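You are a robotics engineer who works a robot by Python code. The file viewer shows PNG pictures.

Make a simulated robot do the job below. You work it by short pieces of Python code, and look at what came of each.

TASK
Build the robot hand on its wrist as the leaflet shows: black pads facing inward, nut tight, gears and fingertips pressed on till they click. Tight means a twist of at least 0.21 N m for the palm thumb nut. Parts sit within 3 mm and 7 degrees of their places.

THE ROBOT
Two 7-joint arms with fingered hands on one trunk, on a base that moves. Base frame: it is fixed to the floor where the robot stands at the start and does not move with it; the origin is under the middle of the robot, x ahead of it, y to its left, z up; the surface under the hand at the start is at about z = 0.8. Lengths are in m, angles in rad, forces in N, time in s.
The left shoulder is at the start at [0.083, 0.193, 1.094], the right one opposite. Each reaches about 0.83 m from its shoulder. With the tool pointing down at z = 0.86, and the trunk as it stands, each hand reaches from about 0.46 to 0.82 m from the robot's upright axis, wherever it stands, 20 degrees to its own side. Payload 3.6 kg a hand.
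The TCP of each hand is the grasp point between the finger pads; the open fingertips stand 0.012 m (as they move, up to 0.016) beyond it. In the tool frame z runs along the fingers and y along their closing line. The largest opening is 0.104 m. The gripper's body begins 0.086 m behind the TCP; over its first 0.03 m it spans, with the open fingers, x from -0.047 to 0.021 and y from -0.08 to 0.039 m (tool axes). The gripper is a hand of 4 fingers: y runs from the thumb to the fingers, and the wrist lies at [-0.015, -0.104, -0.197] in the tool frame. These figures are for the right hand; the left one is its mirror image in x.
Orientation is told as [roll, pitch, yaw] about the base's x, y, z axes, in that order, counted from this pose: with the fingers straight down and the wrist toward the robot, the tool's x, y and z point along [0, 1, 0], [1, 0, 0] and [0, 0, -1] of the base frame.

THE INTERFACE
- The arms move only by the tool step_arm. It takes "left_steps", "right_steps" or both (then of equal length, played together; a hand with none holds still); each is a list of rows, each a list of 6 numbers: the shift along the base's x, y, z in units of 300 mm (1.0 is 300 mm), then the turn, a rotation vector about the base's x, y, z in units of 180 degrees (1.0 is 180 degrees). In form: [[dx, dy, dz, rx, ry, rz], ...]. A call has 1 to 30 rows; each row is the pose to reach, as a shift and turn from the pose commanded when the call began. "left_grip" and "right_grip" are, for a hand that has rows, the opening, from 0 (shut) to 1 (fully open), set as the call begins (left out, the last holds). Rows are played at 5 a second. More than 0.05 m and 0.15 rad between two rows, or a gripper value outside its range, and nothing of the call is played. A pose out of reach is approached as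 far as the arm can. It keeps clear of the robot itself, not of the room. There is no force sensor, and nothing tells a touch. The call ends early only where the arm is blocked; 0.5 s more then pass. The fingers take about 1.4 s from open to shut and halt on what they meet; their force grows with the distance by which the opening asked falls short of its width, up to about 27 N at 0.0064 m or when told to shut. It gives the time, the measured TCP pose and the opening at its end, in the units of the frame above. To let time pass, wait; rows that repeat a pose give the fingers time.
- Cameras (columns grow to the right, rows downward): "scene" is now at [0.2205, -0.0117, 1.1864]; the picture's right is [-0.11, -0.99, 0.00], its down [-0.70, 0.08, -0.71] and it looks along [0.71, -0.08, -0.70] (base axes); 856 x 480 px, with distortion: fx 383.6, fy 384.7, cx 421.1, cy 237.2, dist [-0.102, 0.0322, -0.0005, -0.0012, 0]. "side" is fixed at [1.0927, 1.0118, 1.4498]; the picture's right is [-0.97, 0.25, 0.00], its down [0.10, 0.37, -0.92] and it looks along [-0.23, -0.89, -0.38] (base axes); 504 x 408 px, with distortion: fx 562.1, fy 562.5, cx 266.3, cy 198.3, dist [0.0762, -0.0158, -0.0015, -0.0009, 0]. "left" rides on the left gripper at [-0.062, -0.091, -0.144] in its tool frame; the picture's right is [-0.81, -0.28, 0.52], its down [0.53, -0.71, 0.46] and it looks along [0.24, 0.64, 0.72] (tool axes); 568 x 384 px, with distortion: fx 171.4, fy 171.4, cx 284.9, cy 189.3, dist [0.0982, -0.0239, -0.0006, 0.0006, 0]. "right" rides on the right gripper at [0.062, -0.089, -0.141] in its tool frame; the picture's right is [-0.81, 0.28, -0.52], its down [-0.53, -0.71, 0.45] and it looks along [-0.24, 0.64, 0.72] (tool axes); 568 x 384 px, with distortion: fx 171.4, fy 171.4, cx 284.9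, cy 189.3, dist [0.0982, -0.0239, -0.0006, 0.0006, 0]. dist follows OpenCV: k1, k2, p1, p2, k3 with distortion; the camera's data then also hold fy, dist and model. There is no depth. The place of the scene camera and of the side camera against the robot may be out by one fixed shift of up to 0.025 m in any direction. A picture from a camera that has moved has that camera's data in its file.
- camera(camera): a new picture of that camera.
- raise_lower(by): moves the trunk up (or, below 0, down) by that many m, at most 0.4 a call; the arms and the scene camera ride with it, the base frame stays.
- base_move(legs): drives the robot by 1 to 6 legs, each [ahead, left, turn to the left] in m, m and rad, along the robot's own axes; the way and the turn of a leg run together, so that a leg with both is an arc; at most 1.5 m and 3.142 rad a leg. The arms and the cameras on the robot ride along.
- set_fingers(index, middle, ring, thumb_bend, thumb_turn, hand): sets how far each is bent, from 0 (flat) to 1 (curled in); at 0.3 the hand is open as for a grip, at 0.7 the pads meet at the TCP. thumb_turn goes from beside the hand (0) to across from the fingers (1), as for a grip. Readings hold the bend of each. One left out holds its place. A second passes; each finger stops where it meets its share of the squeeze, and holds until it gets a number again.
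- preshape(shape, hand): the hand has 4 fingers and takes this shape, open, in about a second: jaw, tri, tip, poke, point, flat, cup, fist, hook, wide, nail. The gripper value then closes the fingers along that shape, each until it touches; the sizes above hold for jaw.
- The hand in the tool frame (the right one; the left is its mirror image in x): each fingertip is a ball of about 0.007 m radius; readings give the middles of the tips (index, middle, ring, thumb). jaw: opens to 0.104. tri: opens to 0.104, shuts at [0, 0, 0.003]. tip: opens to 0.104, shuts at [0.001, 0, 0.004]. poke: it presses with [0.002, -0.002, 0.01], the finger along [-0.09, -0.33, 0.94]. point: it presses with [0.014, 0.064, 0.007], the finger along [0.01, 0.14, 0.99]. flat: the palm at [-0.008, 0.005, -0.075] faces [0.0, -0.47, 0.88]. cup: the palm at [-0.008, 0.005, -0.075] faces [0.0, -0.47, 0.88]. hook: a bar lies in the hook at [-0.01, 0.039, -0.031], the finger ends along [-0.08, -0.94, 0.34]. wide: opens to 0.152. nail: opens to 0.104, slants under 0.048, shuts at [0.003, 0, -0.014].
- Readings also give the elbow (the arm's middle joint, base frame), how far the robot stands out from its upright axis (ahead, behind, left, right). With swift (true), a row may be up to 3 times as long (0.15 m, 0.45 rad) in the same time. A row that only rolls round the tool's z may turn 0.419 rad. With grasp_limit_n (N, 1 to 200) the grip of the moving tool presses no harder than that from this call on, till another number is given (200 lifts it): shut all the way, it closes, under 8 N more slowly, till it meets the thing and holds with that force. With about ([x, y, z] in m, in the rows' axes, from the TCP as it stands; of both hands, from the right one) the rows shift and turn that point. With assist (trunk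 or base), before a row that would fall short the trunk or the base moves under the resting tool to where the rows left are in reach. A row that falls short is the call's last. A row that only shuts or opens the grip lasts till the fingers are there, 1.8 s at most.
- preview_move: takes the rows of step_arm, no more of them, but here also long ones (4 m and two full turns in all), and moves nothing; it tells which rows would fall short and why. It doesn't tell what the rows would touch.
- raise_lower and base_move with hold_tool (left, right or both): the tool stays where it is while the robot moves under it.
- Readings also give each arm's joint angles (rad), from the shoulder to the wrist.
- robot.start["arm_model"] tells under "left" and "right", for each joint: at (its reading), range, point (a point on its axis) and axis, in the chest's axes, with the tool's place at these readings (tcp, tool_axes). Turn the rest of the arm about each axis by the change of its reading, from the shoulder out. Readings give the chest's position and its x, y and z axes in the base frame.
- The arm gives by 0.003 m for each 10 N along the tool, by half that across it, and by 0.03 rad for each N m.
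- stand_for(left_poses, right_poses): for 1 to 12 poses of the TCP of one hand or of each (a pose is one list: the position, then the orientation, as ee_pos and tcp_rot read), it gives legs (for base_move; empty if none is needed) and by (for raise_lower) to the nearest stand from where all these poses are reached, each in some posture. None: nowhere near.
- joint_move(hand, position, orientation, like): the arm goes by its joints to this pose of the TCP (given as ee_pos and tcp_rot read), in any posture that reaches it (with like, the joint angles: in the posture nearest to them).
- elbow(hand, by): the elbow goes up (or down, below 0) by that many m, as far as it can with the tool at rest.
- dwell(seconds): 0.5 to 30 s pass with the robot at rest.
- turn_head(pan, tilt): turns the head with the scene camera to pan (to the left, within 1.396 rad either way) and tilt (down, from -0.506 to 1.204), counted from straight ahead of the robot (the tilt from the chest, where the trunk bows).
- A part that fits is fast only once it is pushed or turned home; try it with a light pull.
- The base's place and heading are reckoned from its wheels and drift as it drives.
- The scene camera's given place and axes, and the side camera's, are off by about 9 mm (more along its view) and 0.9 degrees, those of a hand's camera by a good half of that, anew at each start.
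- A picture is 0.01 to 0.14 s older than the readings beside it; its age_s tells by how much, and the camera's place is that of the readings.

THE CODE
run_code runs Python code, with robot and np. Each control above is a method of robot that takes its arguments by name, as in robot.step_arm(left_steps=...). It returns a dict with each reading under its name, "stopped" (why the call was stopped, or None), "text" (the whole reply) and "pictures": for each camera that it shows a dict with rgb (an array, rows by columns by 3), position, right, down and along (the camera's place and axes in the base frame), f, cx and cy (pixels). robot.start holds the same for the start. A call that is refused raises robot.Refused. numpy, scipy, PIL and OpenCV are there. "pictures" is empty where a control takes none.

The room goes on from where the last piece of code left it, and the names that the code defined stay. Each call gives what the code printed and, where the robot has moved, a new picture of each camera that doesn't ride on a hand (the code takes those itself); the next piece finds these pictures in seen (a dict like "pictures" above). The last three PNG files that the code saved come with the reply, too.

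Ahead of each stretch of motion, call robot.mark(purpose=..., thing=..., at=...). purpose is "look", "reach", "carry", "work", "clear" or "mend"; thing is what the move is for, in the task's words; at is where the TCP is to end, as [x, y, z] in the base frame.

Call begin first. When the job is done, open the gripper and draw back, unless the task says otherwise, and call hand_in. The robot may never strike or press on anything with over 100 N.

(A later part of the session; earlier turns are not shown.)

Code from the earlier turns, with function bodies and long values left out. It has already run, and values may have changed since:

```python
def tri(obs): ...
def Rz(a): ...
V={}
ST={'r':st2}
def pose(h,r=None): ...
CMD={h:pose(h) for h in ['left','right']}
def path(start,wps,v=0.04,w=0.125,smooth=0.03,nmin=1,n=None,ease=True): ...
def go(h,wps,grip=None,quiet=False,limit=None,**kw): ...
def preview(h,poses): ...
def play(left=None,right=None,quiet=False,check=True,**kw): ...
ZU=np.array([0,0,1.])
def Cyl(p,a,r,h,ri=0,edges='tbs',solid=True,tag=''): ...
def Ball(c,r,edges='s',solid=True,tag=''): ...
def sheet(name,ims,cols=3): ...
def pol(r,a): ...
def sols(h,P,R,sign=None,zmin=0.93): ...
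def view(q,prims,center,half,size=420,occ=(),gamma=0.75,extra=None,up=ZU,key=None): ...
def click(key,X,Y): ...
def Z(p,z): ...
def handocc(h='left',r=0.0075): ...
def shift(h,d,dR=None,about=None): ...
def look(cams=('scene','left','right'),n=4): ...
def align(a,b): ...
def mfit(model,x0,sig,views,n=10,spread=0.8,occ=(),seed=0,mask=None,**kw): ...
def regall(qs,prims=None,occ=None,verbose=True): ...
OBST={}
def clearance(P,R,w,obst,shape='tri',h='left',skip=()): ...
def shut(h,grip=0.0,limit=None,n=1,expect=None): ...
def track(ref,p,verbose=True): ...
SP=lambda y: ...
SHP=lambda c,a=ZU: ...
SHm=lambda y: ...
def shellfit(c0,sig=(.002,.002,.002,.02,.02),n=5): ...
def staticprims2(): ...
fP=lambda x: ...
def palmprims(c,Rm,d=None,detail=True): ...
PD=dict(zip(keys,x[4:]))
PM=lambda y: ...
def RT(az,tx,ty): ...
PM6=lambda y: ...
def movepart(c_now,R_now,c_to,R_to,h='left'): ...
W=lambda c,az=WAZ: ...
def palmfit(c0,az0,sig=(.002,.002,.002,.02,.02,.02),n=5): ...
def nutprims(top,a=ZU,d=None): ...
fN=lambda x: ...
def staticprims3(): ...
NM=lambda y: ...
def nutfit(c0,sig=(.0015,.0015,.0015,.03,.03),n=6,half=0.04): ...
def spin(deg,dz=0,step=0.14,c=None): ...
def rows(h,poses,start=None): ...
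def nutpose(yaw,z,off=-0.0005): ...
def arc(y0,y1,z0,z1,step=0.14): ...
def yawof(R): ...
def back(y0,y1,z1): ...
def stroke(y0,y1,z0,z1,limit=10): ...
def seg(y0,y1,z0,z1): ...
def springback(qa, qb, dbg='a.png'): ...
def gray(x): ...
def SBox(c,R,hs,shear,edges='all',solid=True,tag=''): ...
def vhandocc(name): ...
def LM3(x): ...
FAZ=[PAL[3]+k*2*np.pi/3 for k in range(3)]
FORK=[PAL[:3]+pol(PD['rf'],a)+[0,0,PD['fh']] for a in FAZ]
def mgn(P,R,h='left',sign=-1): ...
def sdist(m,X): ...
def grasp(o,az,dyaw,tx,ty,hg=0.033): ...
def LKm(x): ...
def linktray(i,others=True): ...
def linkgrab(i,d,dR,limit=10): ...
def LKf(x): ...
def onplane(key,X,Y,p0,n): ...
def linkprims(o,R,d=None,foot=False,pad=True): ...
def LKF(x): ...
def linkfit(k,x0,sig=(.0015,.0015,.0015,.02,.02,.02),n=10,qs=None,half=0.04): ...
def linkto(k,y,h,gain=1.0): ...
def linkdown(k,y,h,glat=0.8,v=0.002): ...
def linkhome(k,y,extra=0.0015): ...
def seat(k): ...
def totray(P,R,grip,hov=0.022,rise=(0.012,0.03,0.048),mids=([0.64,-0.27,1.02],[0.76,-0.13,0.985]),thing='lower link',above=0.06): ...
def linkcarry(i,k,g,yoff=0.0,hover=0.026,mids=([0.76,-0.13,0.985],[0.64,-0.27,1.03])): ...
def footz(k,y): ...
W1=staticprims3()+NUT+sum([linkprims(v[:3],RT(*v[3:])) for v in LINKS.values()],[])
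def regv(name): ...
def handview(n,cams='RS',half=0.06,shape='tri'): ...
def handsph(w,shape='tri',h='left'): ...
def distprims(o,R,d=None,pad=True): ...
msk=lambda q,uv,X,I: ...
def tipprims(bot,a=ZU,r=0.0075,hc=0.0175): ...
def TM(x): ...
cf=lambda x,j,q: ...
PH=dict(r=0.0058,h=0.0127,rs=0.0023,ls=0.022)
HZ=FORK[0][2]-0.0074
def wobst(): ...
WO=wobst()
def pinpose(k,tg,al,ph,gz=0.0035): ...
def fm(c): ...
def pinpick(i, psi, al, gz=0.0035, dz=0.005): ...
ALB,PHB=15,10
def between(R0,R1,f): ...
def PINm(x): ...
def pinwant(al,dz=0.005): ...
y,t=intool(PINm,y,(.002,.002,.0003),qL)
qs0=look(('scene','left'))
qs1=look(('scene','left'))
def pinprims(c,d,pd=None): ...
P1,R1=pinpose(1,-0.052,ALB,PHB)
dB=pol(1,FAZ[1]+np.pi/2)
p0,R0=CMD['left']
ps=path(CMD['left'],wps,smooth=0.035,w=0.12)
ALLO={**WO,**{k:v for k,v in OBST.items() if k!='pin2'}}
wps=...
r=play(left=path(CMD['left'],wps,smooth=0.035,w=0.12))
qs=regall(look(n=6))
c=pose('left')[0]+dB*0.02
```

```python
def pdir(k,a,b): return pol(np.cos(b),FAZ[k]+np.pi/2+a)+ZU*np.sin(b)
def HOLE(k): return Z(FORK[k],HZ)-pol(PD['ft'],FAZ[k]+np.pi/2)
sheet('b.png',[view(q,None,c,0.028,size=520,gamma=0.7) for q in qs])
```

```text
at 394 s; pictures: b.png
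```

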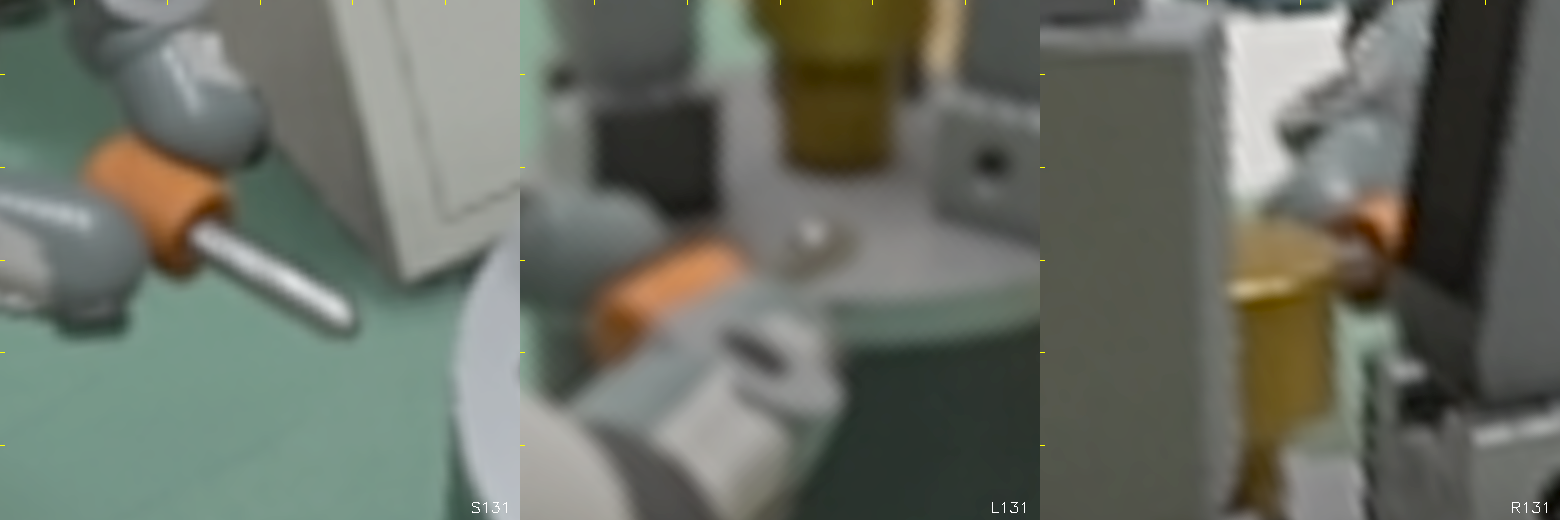

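```python
qL0=dict(qs[1]);qL0['rgb']=V['L130']['rgb'];qL0.pop('f32',None);qL0['name']='L130'
ims=[view(q,None,c,0.028,size=520,gamma=0.7) for q in (qs[0],qs[1],qL0)]
sheet('b.png',ims)
```

```text
at 394 s; pictures: b.png
```

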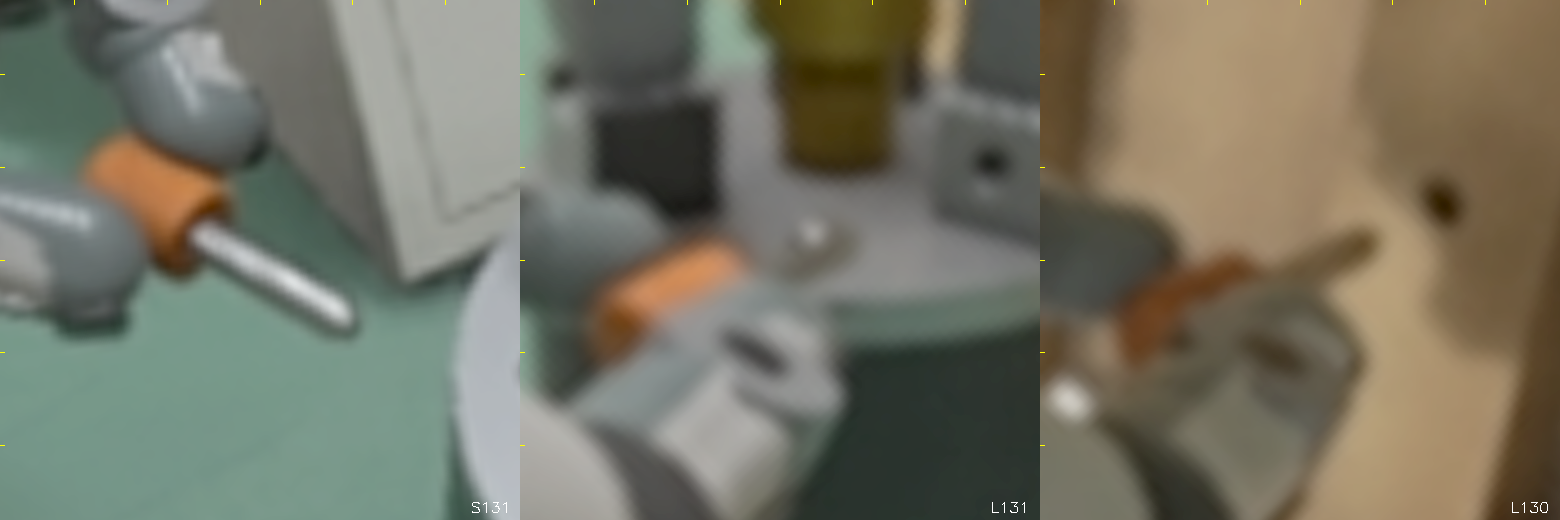

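```python
Xt,e=tri([click('S131',357,323),click('L130',337,237)]);Rk=Rz(FAZ[1]);print('tip rel hole',(Rk.T@(Xt-HOLE(1))*1000).round(1),e)
Xs,e=tri([click('S131',197,233),click('L130',205,305)]);print('shoulder rel hole',(Rk.T@(Xs-HOLE(1))*1000).round(1),e,np.linalg.norm(Xt-Xs))
def pinprims(c,d,pd=None):
    pd=pd or PH
    return [Cyl(c-d*pd['h'],d,pd['r'],pd['h'],tag='head'),Cyl(c,d,pd['rs'],pd['ls']-pd['rs']*1.2,edges='s',tag='shank'),Ball(c+d*(pd['ls']-pd['rs']*0.9),pd['rs']*0.9,tag='point')]
def PINf(x):
    pd=dict(PH);pd.update(rs=x[5],ls=x[6]);return pinprims(x[:3],pdir(1,x[3],x[4]),pd)
v=Rk.T@(Xt-Xs);v/=np.linalg.norm(v)
x0=np.r_[Xs,np.arctan2(-v[0],v[1]),np.arcsin(v[2]),0.0022,np.linalg.norm(Xt-Xs)]
def pinocc(h='left'):
    P,Rr=pose(h);f=np.array(ST['r'][h+'_fingertips']);w=f[0,1]-f[3,1]-0.014;a=handsph(w,'tip');a[:,1]+=(f[0,1]+f[3,1])/2
    return [Ball(P+Rr@s[:3],s[3]*0.85,edges='') for s in a if s[4]<5]
y,sd=mfit(PINf,x0,[.001]*3+[.04,.04,.0003,.001],[qs[0],qL0,qs[2]],n=10,occ=pinocc()+W1,ws=(2,1.5,1.0))
print((Rk.T@(y[:3]-HOLE(1))*1000).round(1),np.degrees(y[3:5]).round(1),y[5:],sd)
print('tip',(Rk.T@(y[:3]+pdir(1,*y[3:5])*y[6]-HOLE(1))*1000).round(1))
sheet('a.png',[view(q,PINf(y),c,0.028,size=520,gamma=0.7,occ=pinocc()+W1) for q in (qs[0],qL0,qs[2])])
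print('hole B from L',(Rk.T@(onplane('L131',470,162,HOLE(1),Rk[:,1])-HOLE(1))*1000).round(1))
```

```text
tip rel hole [  2.1 -34.4   3.7] [array([-0.2,  0.3]), array([-0. , -0.3])]
shoulder rel hole [  0.5 -56.4   3.1] [array([-0.1,  0.2]), array([-0. , -0.2])] 0.022010182025519104
scores [154, 153, 149, 149, 149, 144, 143, 143, 141, 137]
[  0.8 -56.4   3.1] [-4.7  0.8] [0.0023 0.0207] [0.0001 0.0001 0.0001 0.0095 0.0107 0.0001 0.0002]
tip [  2.5 -35.7   3.3]
hole B from L [-0.4 -0.   1.1]
at 394 s; pictures: a.png
```

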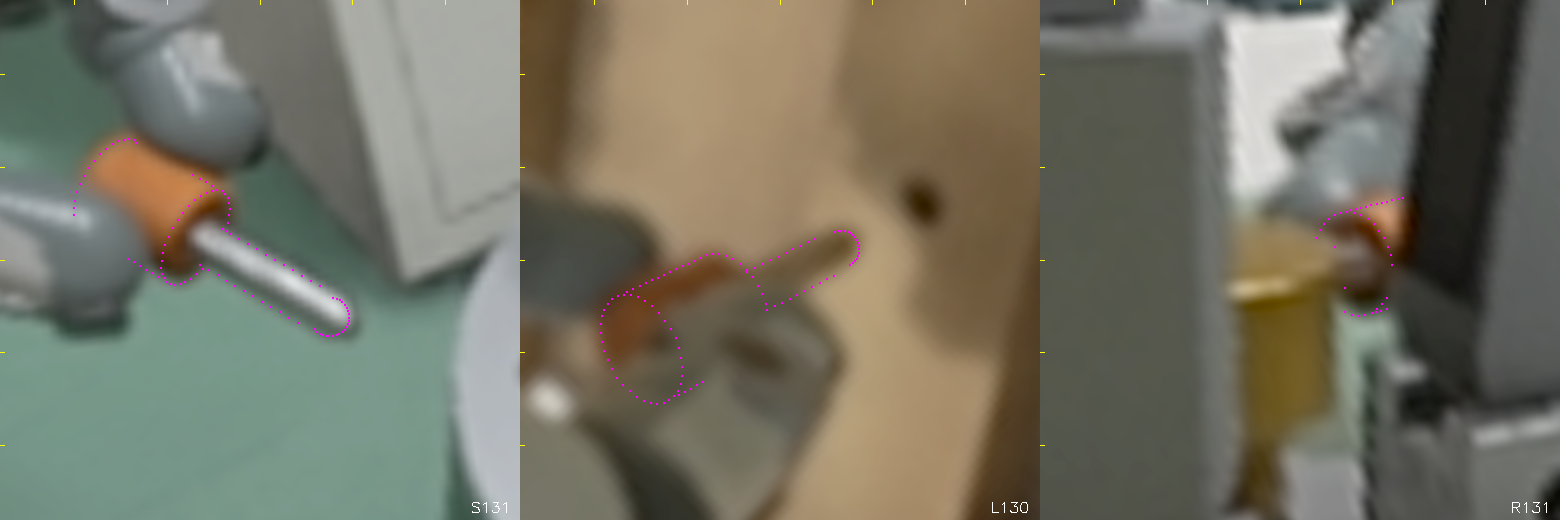

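```python
PH.update(rs=0.0022,ls=0.0216)
def pinrep(k,y):
    Rk=Rz(FAZ[k]);d=pdir(k,*y[3:5]);t=Rk.T@(y[:3]+d*PH['ls']-HOLE(k))
    print('point (rad,along,up) mm',(t*1000).round(1),'aim (inward,up) deg',np.degrees(y[3:5]).round(1));return t
def pinto(k,y,along,gain=1.0,off=(0,0),glat=1.0):
    d=pdir(k,*y[3:5]);ang=y[3:5]*(1-gain);d2=pdir(k,*ang);tip=y[:3]+d*PH['ls'];Rk=Rz(FAZ[k])
    t=Rk.T@(tip-HOLE(k));tgt=HOLE(k)+Rk@[t[0]+(off[0]-t[0])*glat,along,t[2]+(off[1]-t[2])*glat]
    return movepart(tip,np.eye(3),tgt,align(d,d2)),np.r_[tgt-d2*PH['ls'],ang]
y=np.r_[y[:3],y[3],np.radians(1.1)]
tg,x=pinto(1,y,-0.003)
print(fm(clearance(*tg,0.008,WO,'tip')))
mid=(tg[0]-dB*0.012+[0,0,0.001],tg[1])
go('left',[mid,tg],v=0.008,w=0.04,smooth=0.004)
def pinfit(k,x0,extra=None,sig=(.0012,.0012,.0012,.02,.02),n=8,use=(0,1,2),qs=None,half=0.028):
    m=lambda x:pinprims(x[:3],pdir(k,x[3],x[4]))
    if qs is None: qs=regall(look(n=6),occ=handocc()+m(x0))
    vs=[qs[i] for i in use]
    if extra is not None:
        q=dict(qs[1]);q['rgb']=V[extra]['rgb'];q.pop('f32',None);q['name']=extra;vs.append(q)
    y,sd=mfit(m,x0,sig,vs,n=n,occ=pinocc()+W1,ws=(2,1.5,1.0));pinrep(k,y)
    hole=[Cyl(HOLE(k),-pdir(k,0,0),0.0027,0.0001,edges='t',solid=False)];cc=HOLE(k)-pdir(k,0,0)*0.012
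    sheet('a.png',[view(q,m(y)+hole,cc,half,size=480,gamma=0.7,occ=pinocc()+W1) for q in qs]+[view(q,None,cc,half,size=480,gamma=0.7) for q in qs]);return y,qs
y,qs=pinfit(1,x,extra='L130')
```

```text
7.0pam0
left t 395.3 pos [ 0.6025 -0.2734  0.9276] err mm [-1.8 -1.3 -0.5] rot err deg [-0.11 -0.18  0.12] w 0.0083 chest [0.2285, -0.208, 1.0952]
snap 132
S132 reg shift [-0.3  -0.11] ; L132 reg shift [ 0.2  -0.48] [0.  3.3 1.2]; R132 reg shift [ 0.16 -0.2 ] ; 
scores [171, 167, 166, 166, 165, 164, 163, 136]
point (rad,along,up) mm [-1.  -3.3 -1.3] aim (inward,up) deg [-0.2 -1. ]
at 395 s; pictures: scene, side, a.png
```

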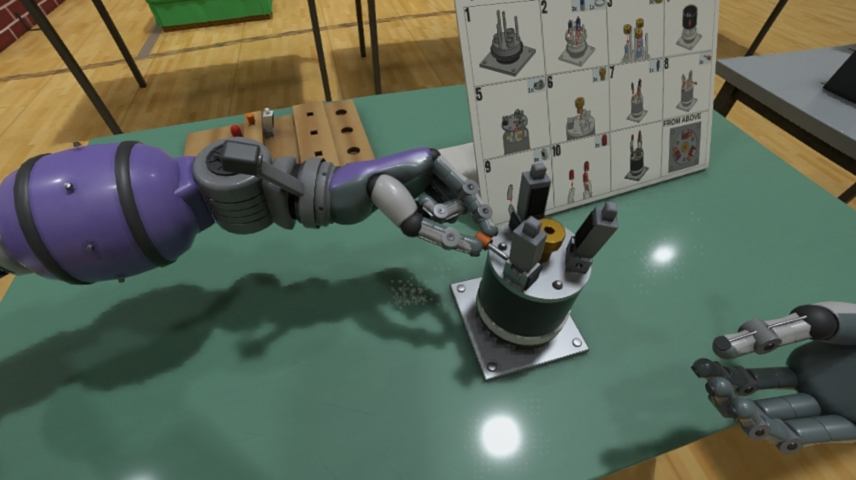

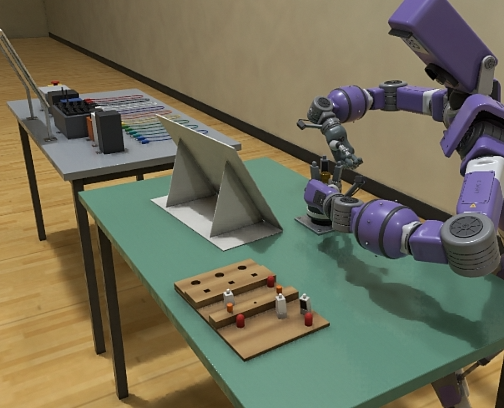

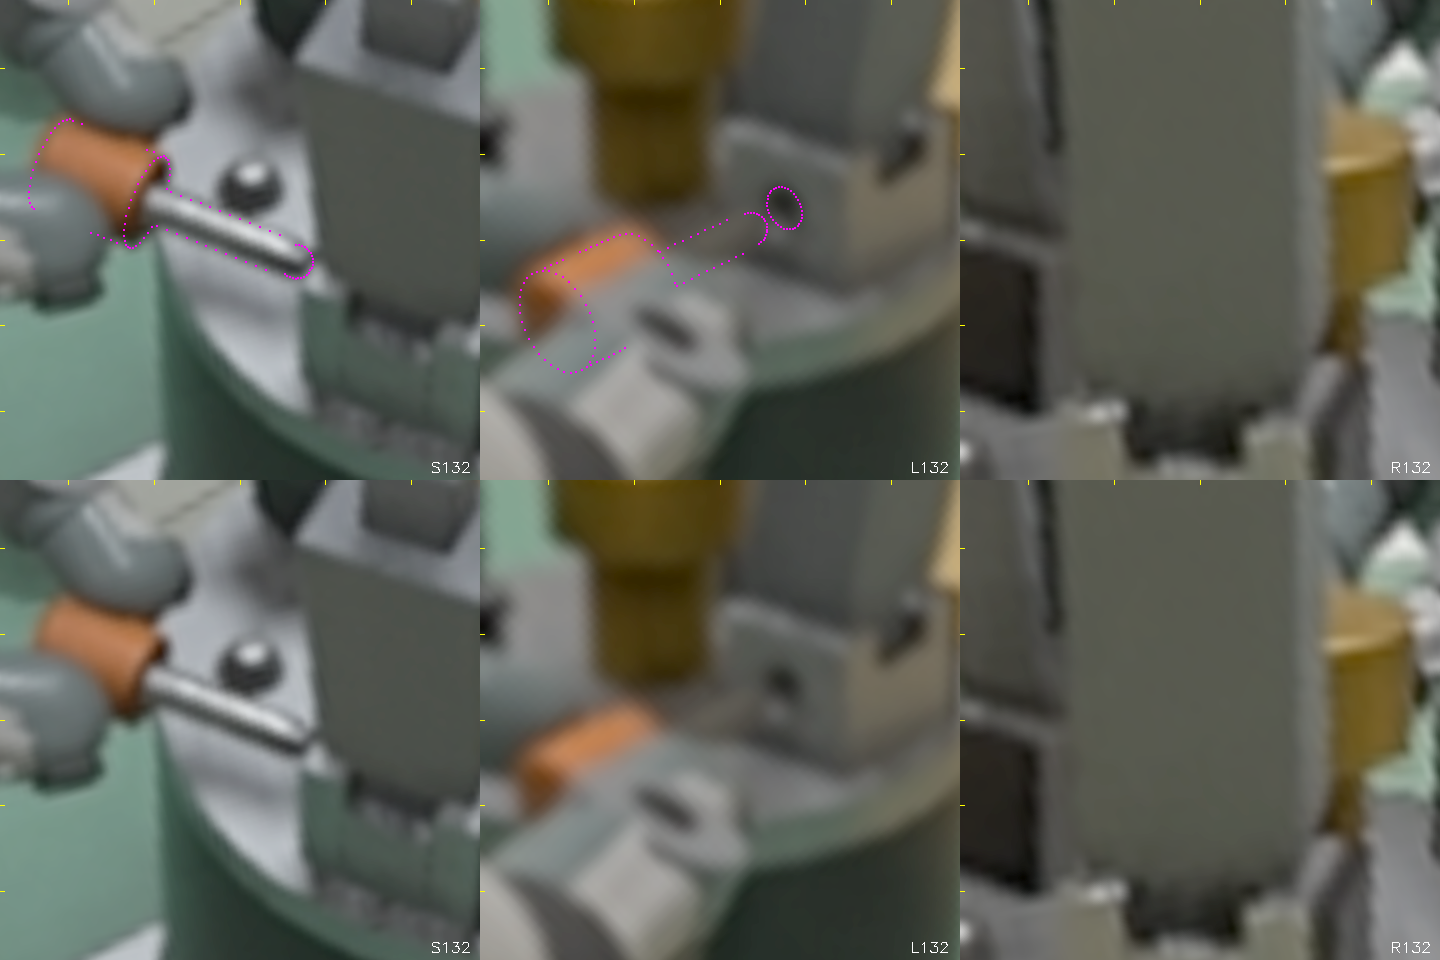

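```python
def pinfeed(k,y,along,gain=0.6,v=0.0018,glat=1.0,**kw):
    t=pinrep(k,y);tg,x=pinto(k,y,along,gain,glat=glat);d=pdir(k,0,0)
    first=(tg[0]-d*(along-t[1]-0.0005),tg[1])
    play(left=[first]+path(first,[tg],v=v,ease=False));return pinfit(k,x,**kw)
robot.mark(purpose='work',thing='pin',at=list(map(float,pinpose(1,-0.022,ALB,PHB)[0])))
y,qs=pinfeed(1,y,0.003,extra='L130')
```

```text
point (rad,along,up) mm [-1.  -3.3 -1.3] aim (inward,up) deg [-0.2 -1. ]
left t 396.8 pos [ 0.5993 -0.2774  0.9293] err mm [ 0.1 -1.5  0.2] rot err deg [-0.23 -0.07 -0.05] w 0.008 chest [0.2287, -0.2081, 1.0947]
snap 133
S133 reg shift [-0.21 -0.26] ; L133 reg shift [ 0.47 -0.64] [-0.1  3.5  1. ]; R133 reg shift [ 0.06 -0.26] ; 
scores [115, 114, 114, 113, 113, 112, 112, 74]
point (rad,along,up) mm [-0.2  3.6  0.5] aim (inward,up) deg [ 0.4 -0.7]
at 397 s; pictures: scene, side, a.png
```

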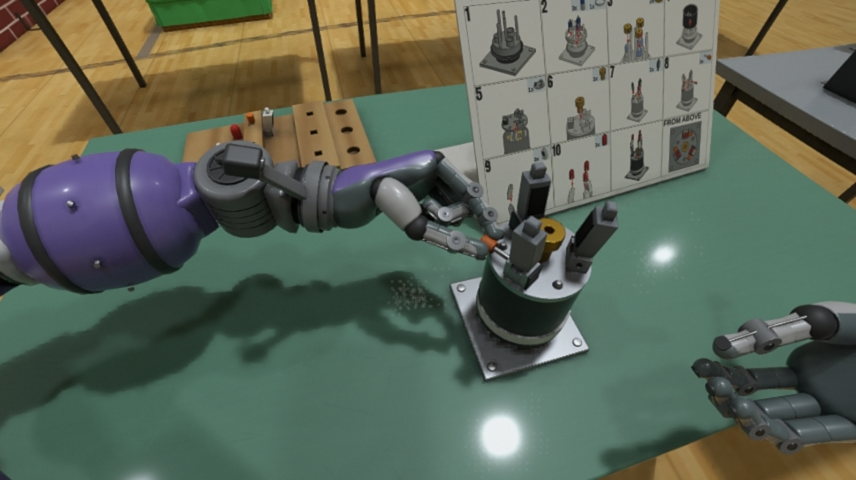

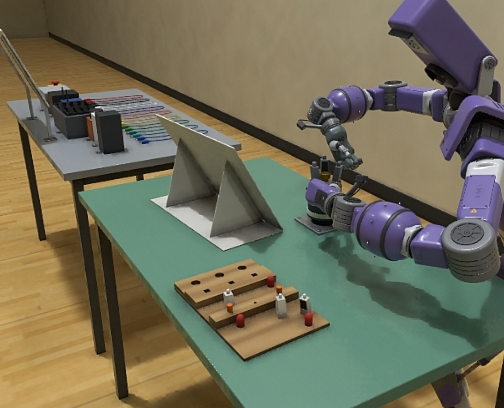

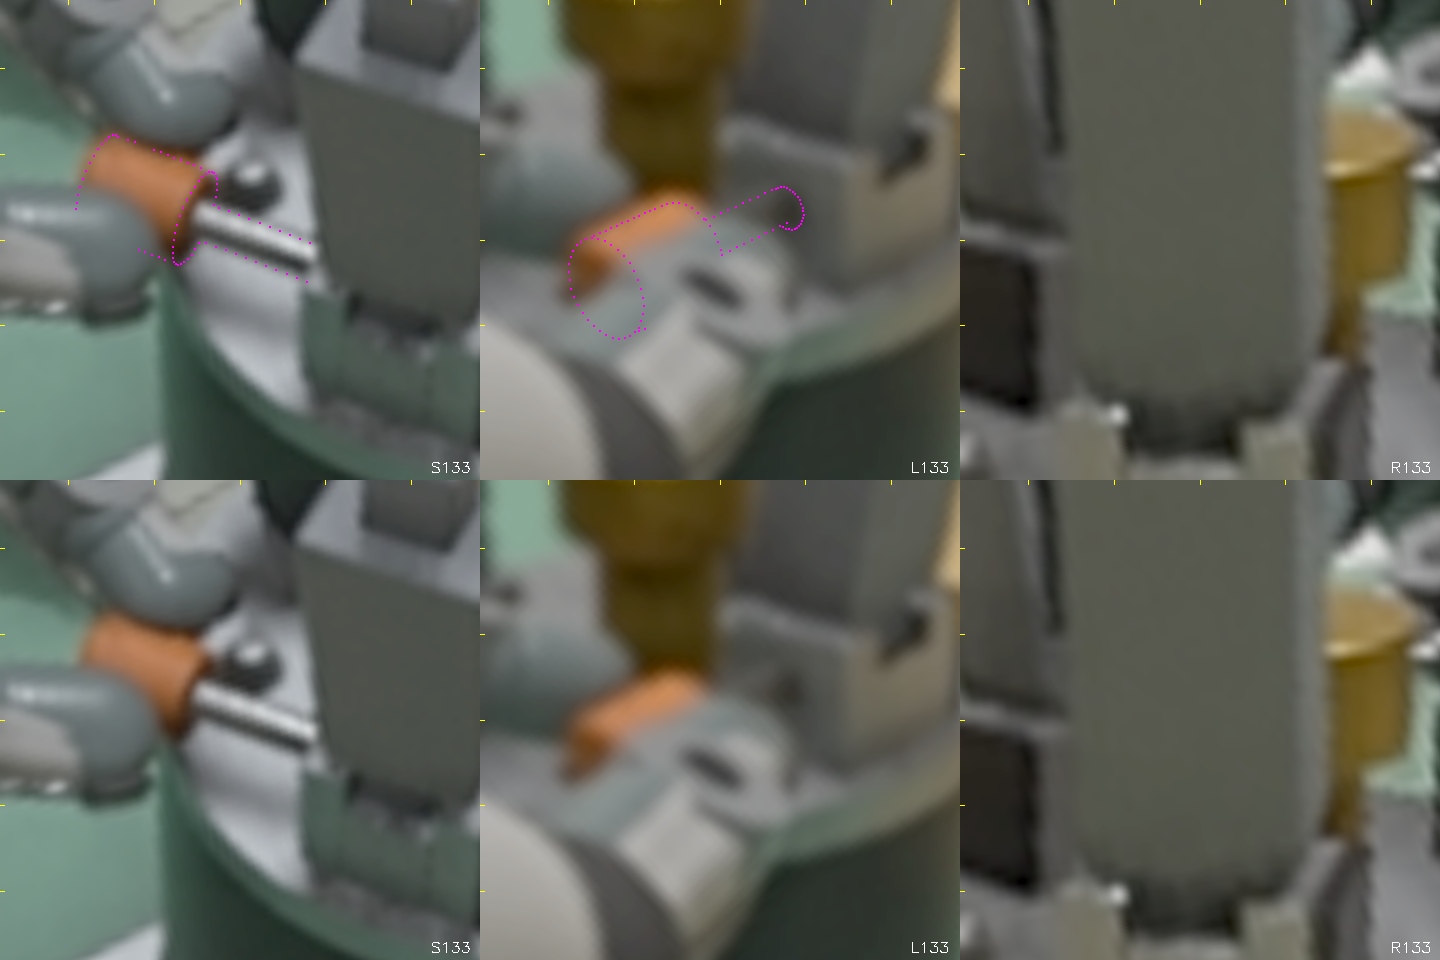

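```python
y,qs=pinfeed(1,y,0.011,gain=0,glat=0.3,v=0.002,extra='L130')
print(ST['r']['left_fingertips'])
```

```text
point (rad,along,up) mm [-0.2  3.6  0.5] aim (inward,up) deg [ 0.4 -0.7]
left t 398.0 pos [ 0.5927 -0.2814  0.9281] err mm [-1.4 -0.2 -0.8] rot err deg [-0.11 -0.02  0.08] w 0.008 chest [0.2287, -0.2081, 1.0947]
snap 134
S134 reg shift [-0.19 -0.28] ; L134 reg shift [0.2  0.01] [0.  2.4 1.3]; R134 reg shift [ 0.07 -0.18] ; 
scores [92, 89, 88, 86, 81, 68, 65, 48]
point (rad,along,up) mm [ 0.1 10.2  0.1] aim (inward,up) deg [-0.1 -1. ]
[[-0.0004, 0.0105, 0.0036], [0.0082, -0.0022, -0.0585], [0.0248, -0.0042, -0.0658], [-0.0019, -0.0113, 0.0034]]
at 398 s; pictures: scene, side, a.png
```

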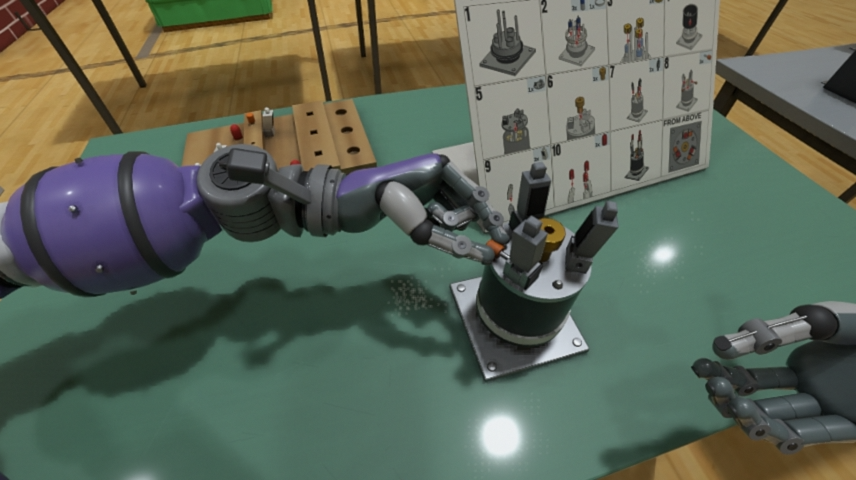

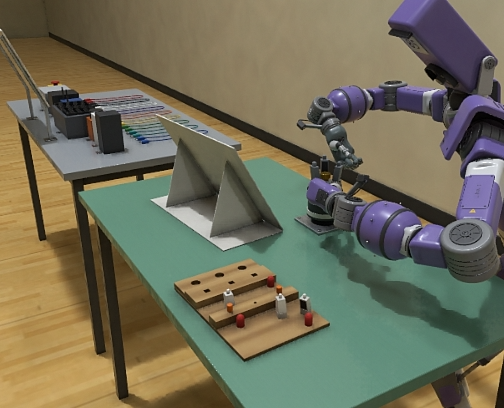

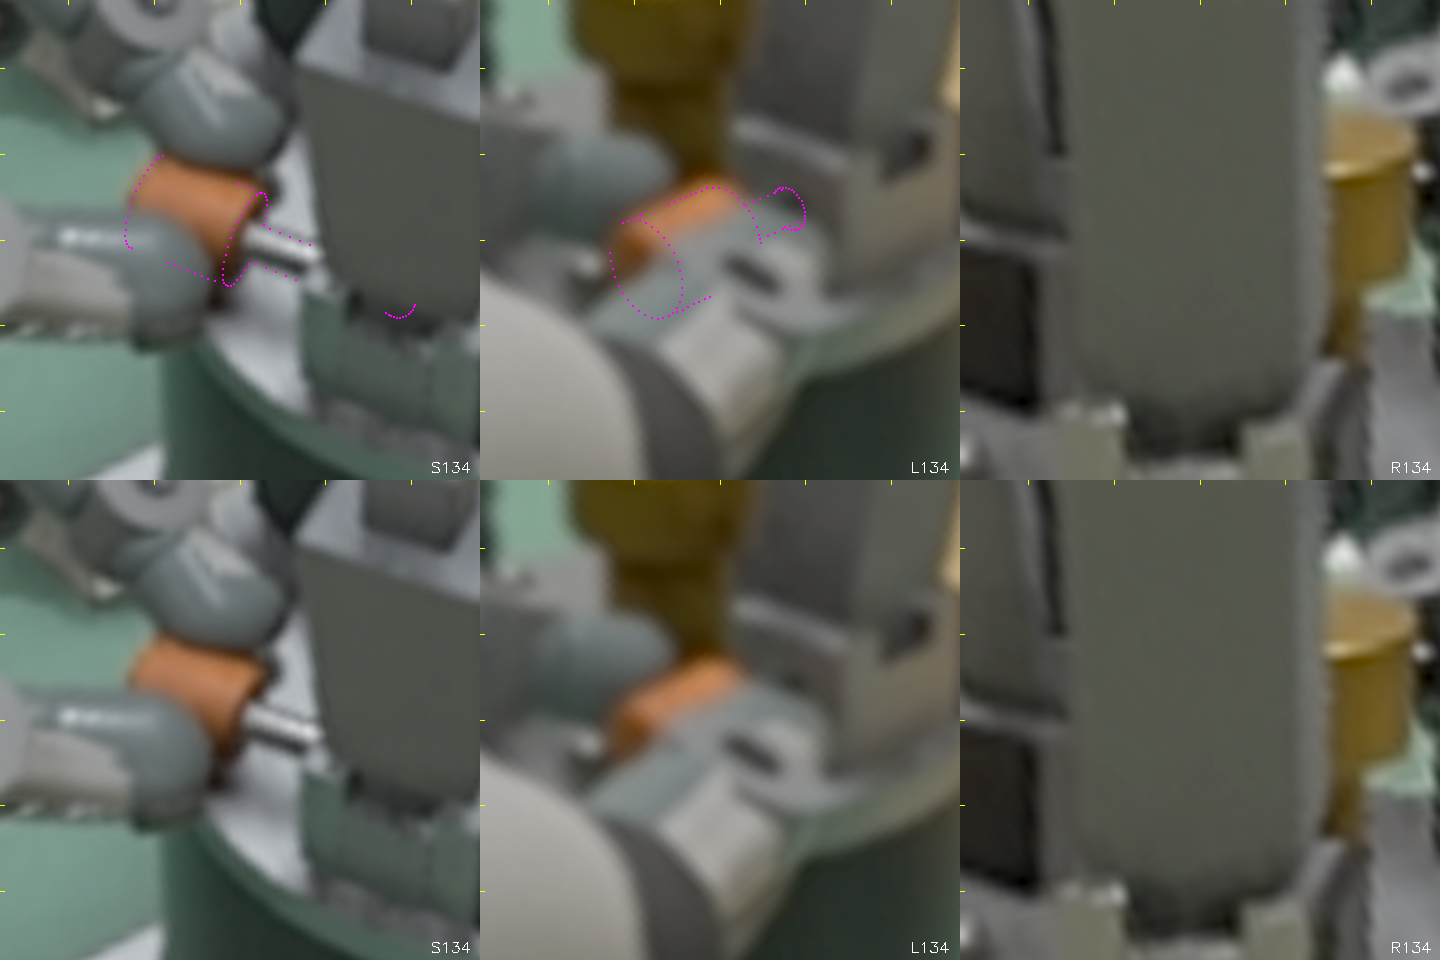

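```python
y,qs=pinfeed(1,y,0.0205,gain=0,glat=0.0,v=0.002,extra='L130')
print(ST['r']['left_fingertips'])
```

```text
point (rad,along,up) mm [ 0.1 10.2  0.1] aim (inward,up) deg [-0.1 -1. ]
left t 399.4 pos [ 0.5862 -0.2885  0.9283] err mm [-0.8  0.2 -0.6] rot err deg [-0.11 -0.02  0.08] w 0.008 chest [0.2287, -0.2081, 1.0947]
snap 135
S135 reg shift [-0.18 -0.24] ; L135 reg shift [ 1.04 -0.08] [0.6 3.  0.1]; R135 reg shift [ 0.16 -0.29] ; 
scores [82, 81, 81, 80, 80, 79, 78, 76]
point (rad,along,up) mm [ 1.2 20.2 -0.4] aim (inward,up) deg [-0.8 -2.5]
[[-0.0004, 0.0105, 0.0036], [0.0082, -0.0022, -0.0585], [0.0248, -0.0042, -0.0658], [-0.0019, -0.0113, 0.0034]]
at 399 s; pictures: scene, side, a.png
```

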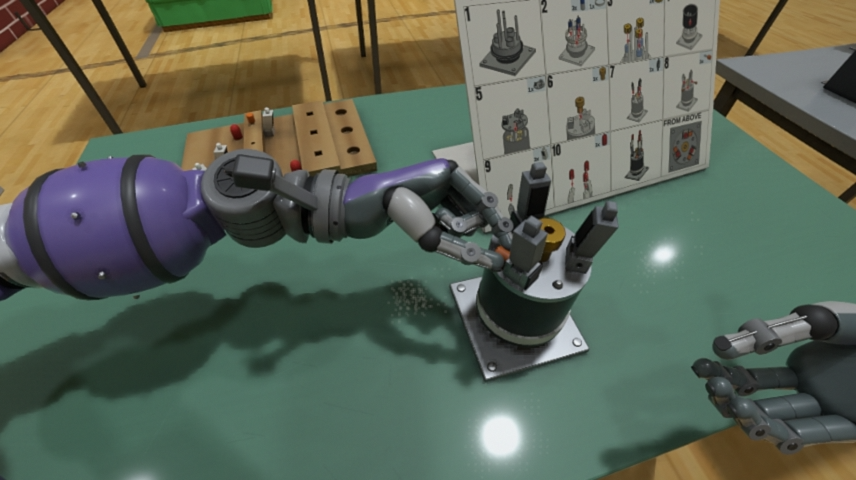

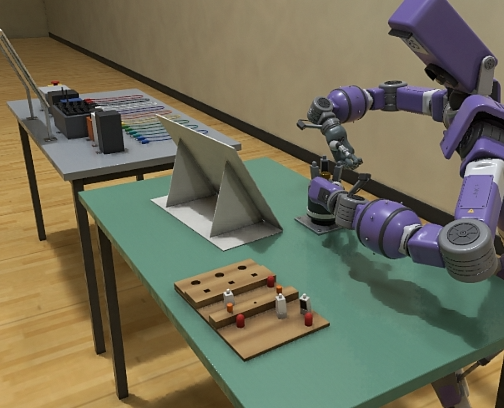

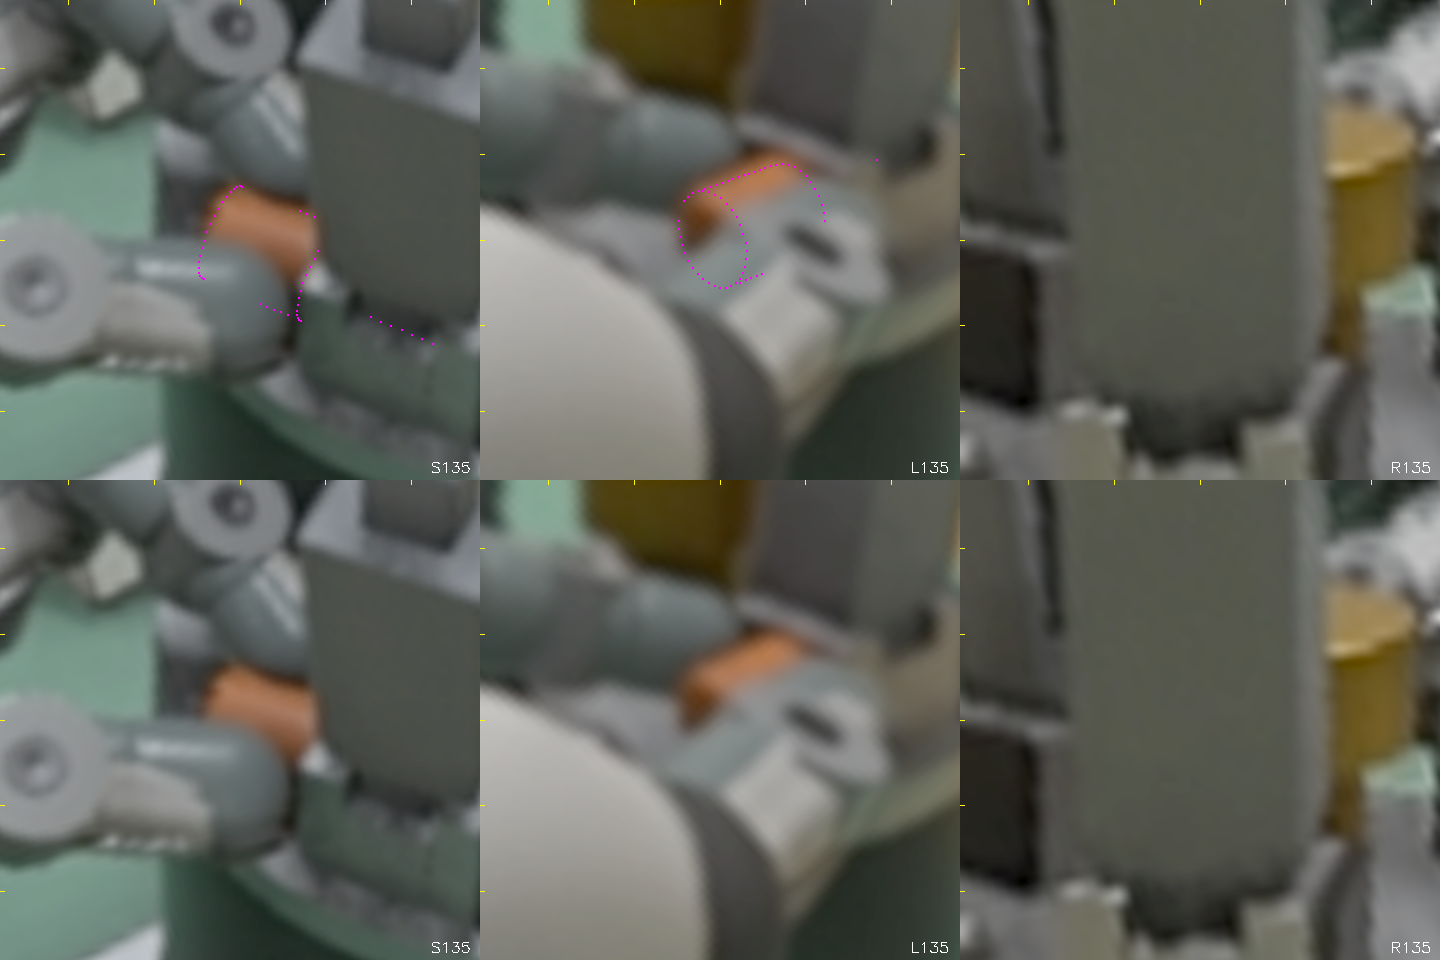

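```python
def pinhead(k,x0=0.0216,qs=None,use=(0,1,2),half=0.024):
    """pin on the hole's axis; only its depth is free"""
    d=pdir(k,0,0);m=lambda x:pinprims(HOLE(k)+d*(x[0]-PH['ls'])+Rz(FAZ[k])@[x[1],0,x[2]],d)
    if qs is None: qs=regall(look(n=6),occ=handocc()+m([x0,0,0]))
    y,sd=mfit(m,[x0,0,0],[.0015,.0003,.0003],[qs[i] for i in use],n=6,occ=pinocc()+W1,ws=(2,1.5,1.0))
    print('gap under head mm',round((PH['ls']-y[0])*1000,1),(y[1:]*1000).round(1));cc=HOLE(k)-d*0.007
    sheet('a.png',[view(q,m(y),cc,half,size=480,gamma=0.7,occ=pinocc()+W1) for q in qs]+[view(q,None,cc,half,size=480,gamma=0.7) for q in qs]);return y,qs
r=go('left',[shift('left',dB*0.0038)],v=0.0015,ease=False);print(r['left_fingertips'])
y,qs=pinhead(1)
```

```text
left t 400.5 pos [ 0.5855 -0.2905  0.9305] err mm [1.1 1.  1.6] rot err deg [-0.19 -0.11  0.08] w 0.0069 chest [0.2286, -0.2075, 1.0942]
[[-0.0016, 0.0051, 0.0016], [0.0082, -0.0022, -0.0585], [0.0248, -0.0042, -0.0658], [-0.0016, -0.003, 0.0014]]
snap 136
S136 reg shift [ 0.14 -0.16] ; L136 reg shift [-0.68  1.1 ] [0.5 2.2 2.4]; R136 reg shift [ 0.36 -0.62] ; 
scores [8, 8, 7, 3, 3, 2]
gap under head mm 1.4 [-0.1 -0.1]
at 401 s; pictures: scene, side, a.png
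```

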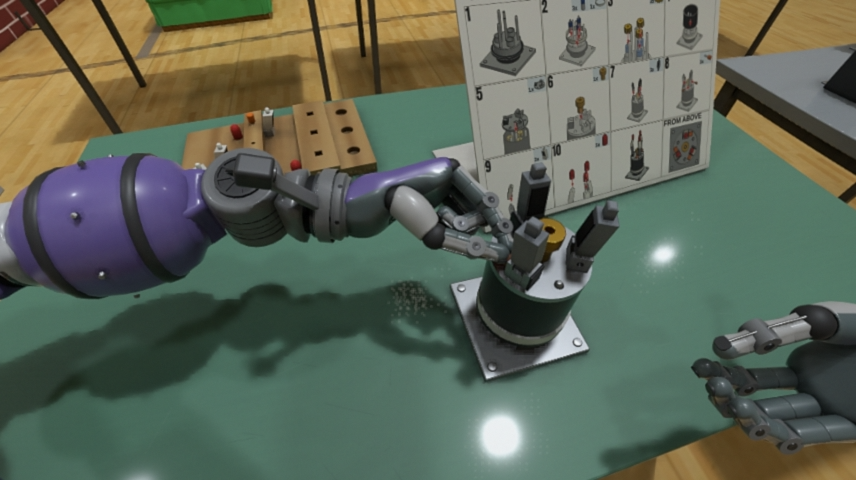

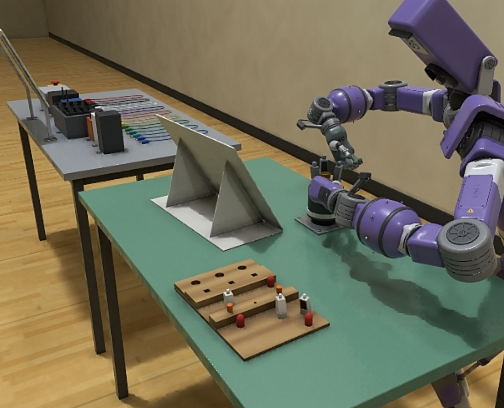

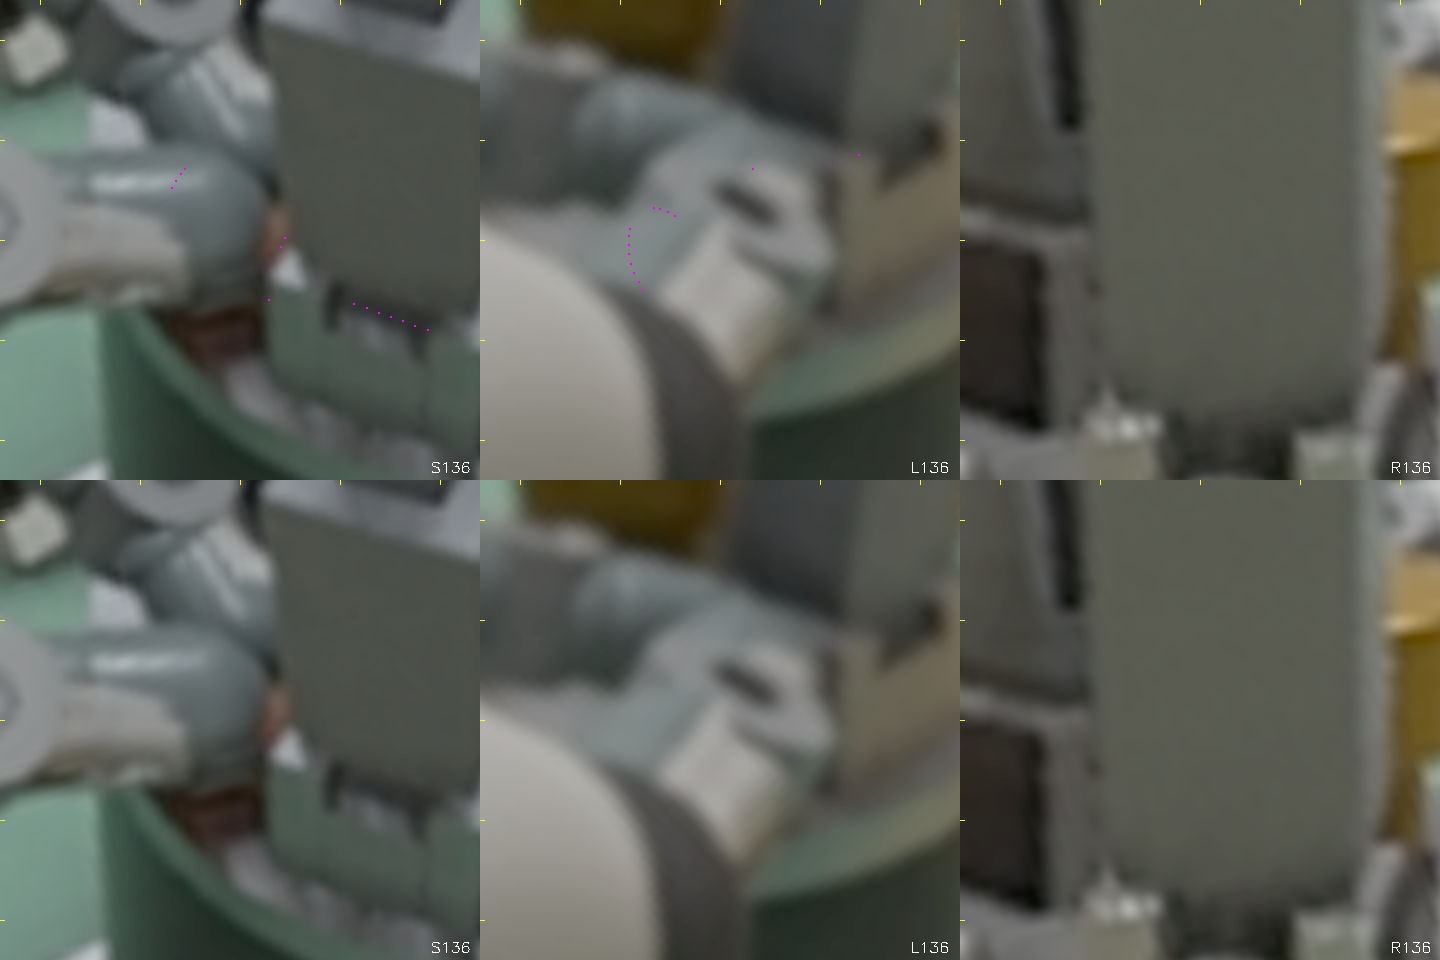

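```python
robot.mark(purpose='clear',thing='pin',at=list(map(float,CMD['left'][0]-dB*0.018)))
a=shift('left',-dB*0.002+[0,0,0.003])
r=play(left=[a,a,a],left_grip=0.19);print(r['left_fingertips'])
r=go('left',[shift('left',-dB*0.016-[0,0,0.001])],v=0.006,ease=False)
y,qs=pinhead(1)
```

```text
left t 401.7 pos [ 0.585  -0.2902  0.9318] err mm [-0.8 -0.2 -0.1] rot err deg [-0.16  0.02 -0.05] w 0.0176 chest [0.2293, -0.2076, 1.0938]
[[0.0, 0.0171, 0.004], [0.0088, -0.0043, -0.0469], [0.0248, -0.0077, -0.056], [0.0004, -0.0175, 0.0034]]
left t 402.6 pos [ 0.5963 -0.2784  0.9306] err mm [-0.5 -0.  -0.3] rot err deg [-0.14 -0.14  0.03] w 0.0182 chest [0.2293, -0.2076, 1.0938]
snap 137
S137 reg shift [ 0.05 -0.31] ; L137 reg shift [ 0.97 -0.18] [1.3 1.9 0.3]; R137 reg shift [ 0.08 -0.4 ] ; 
scores [66, 66, 65, 65, 64, 64]
gap under head mm 0.9 [-0.1  0.1]
at 403 s; pictures: scene, side, a.png
```

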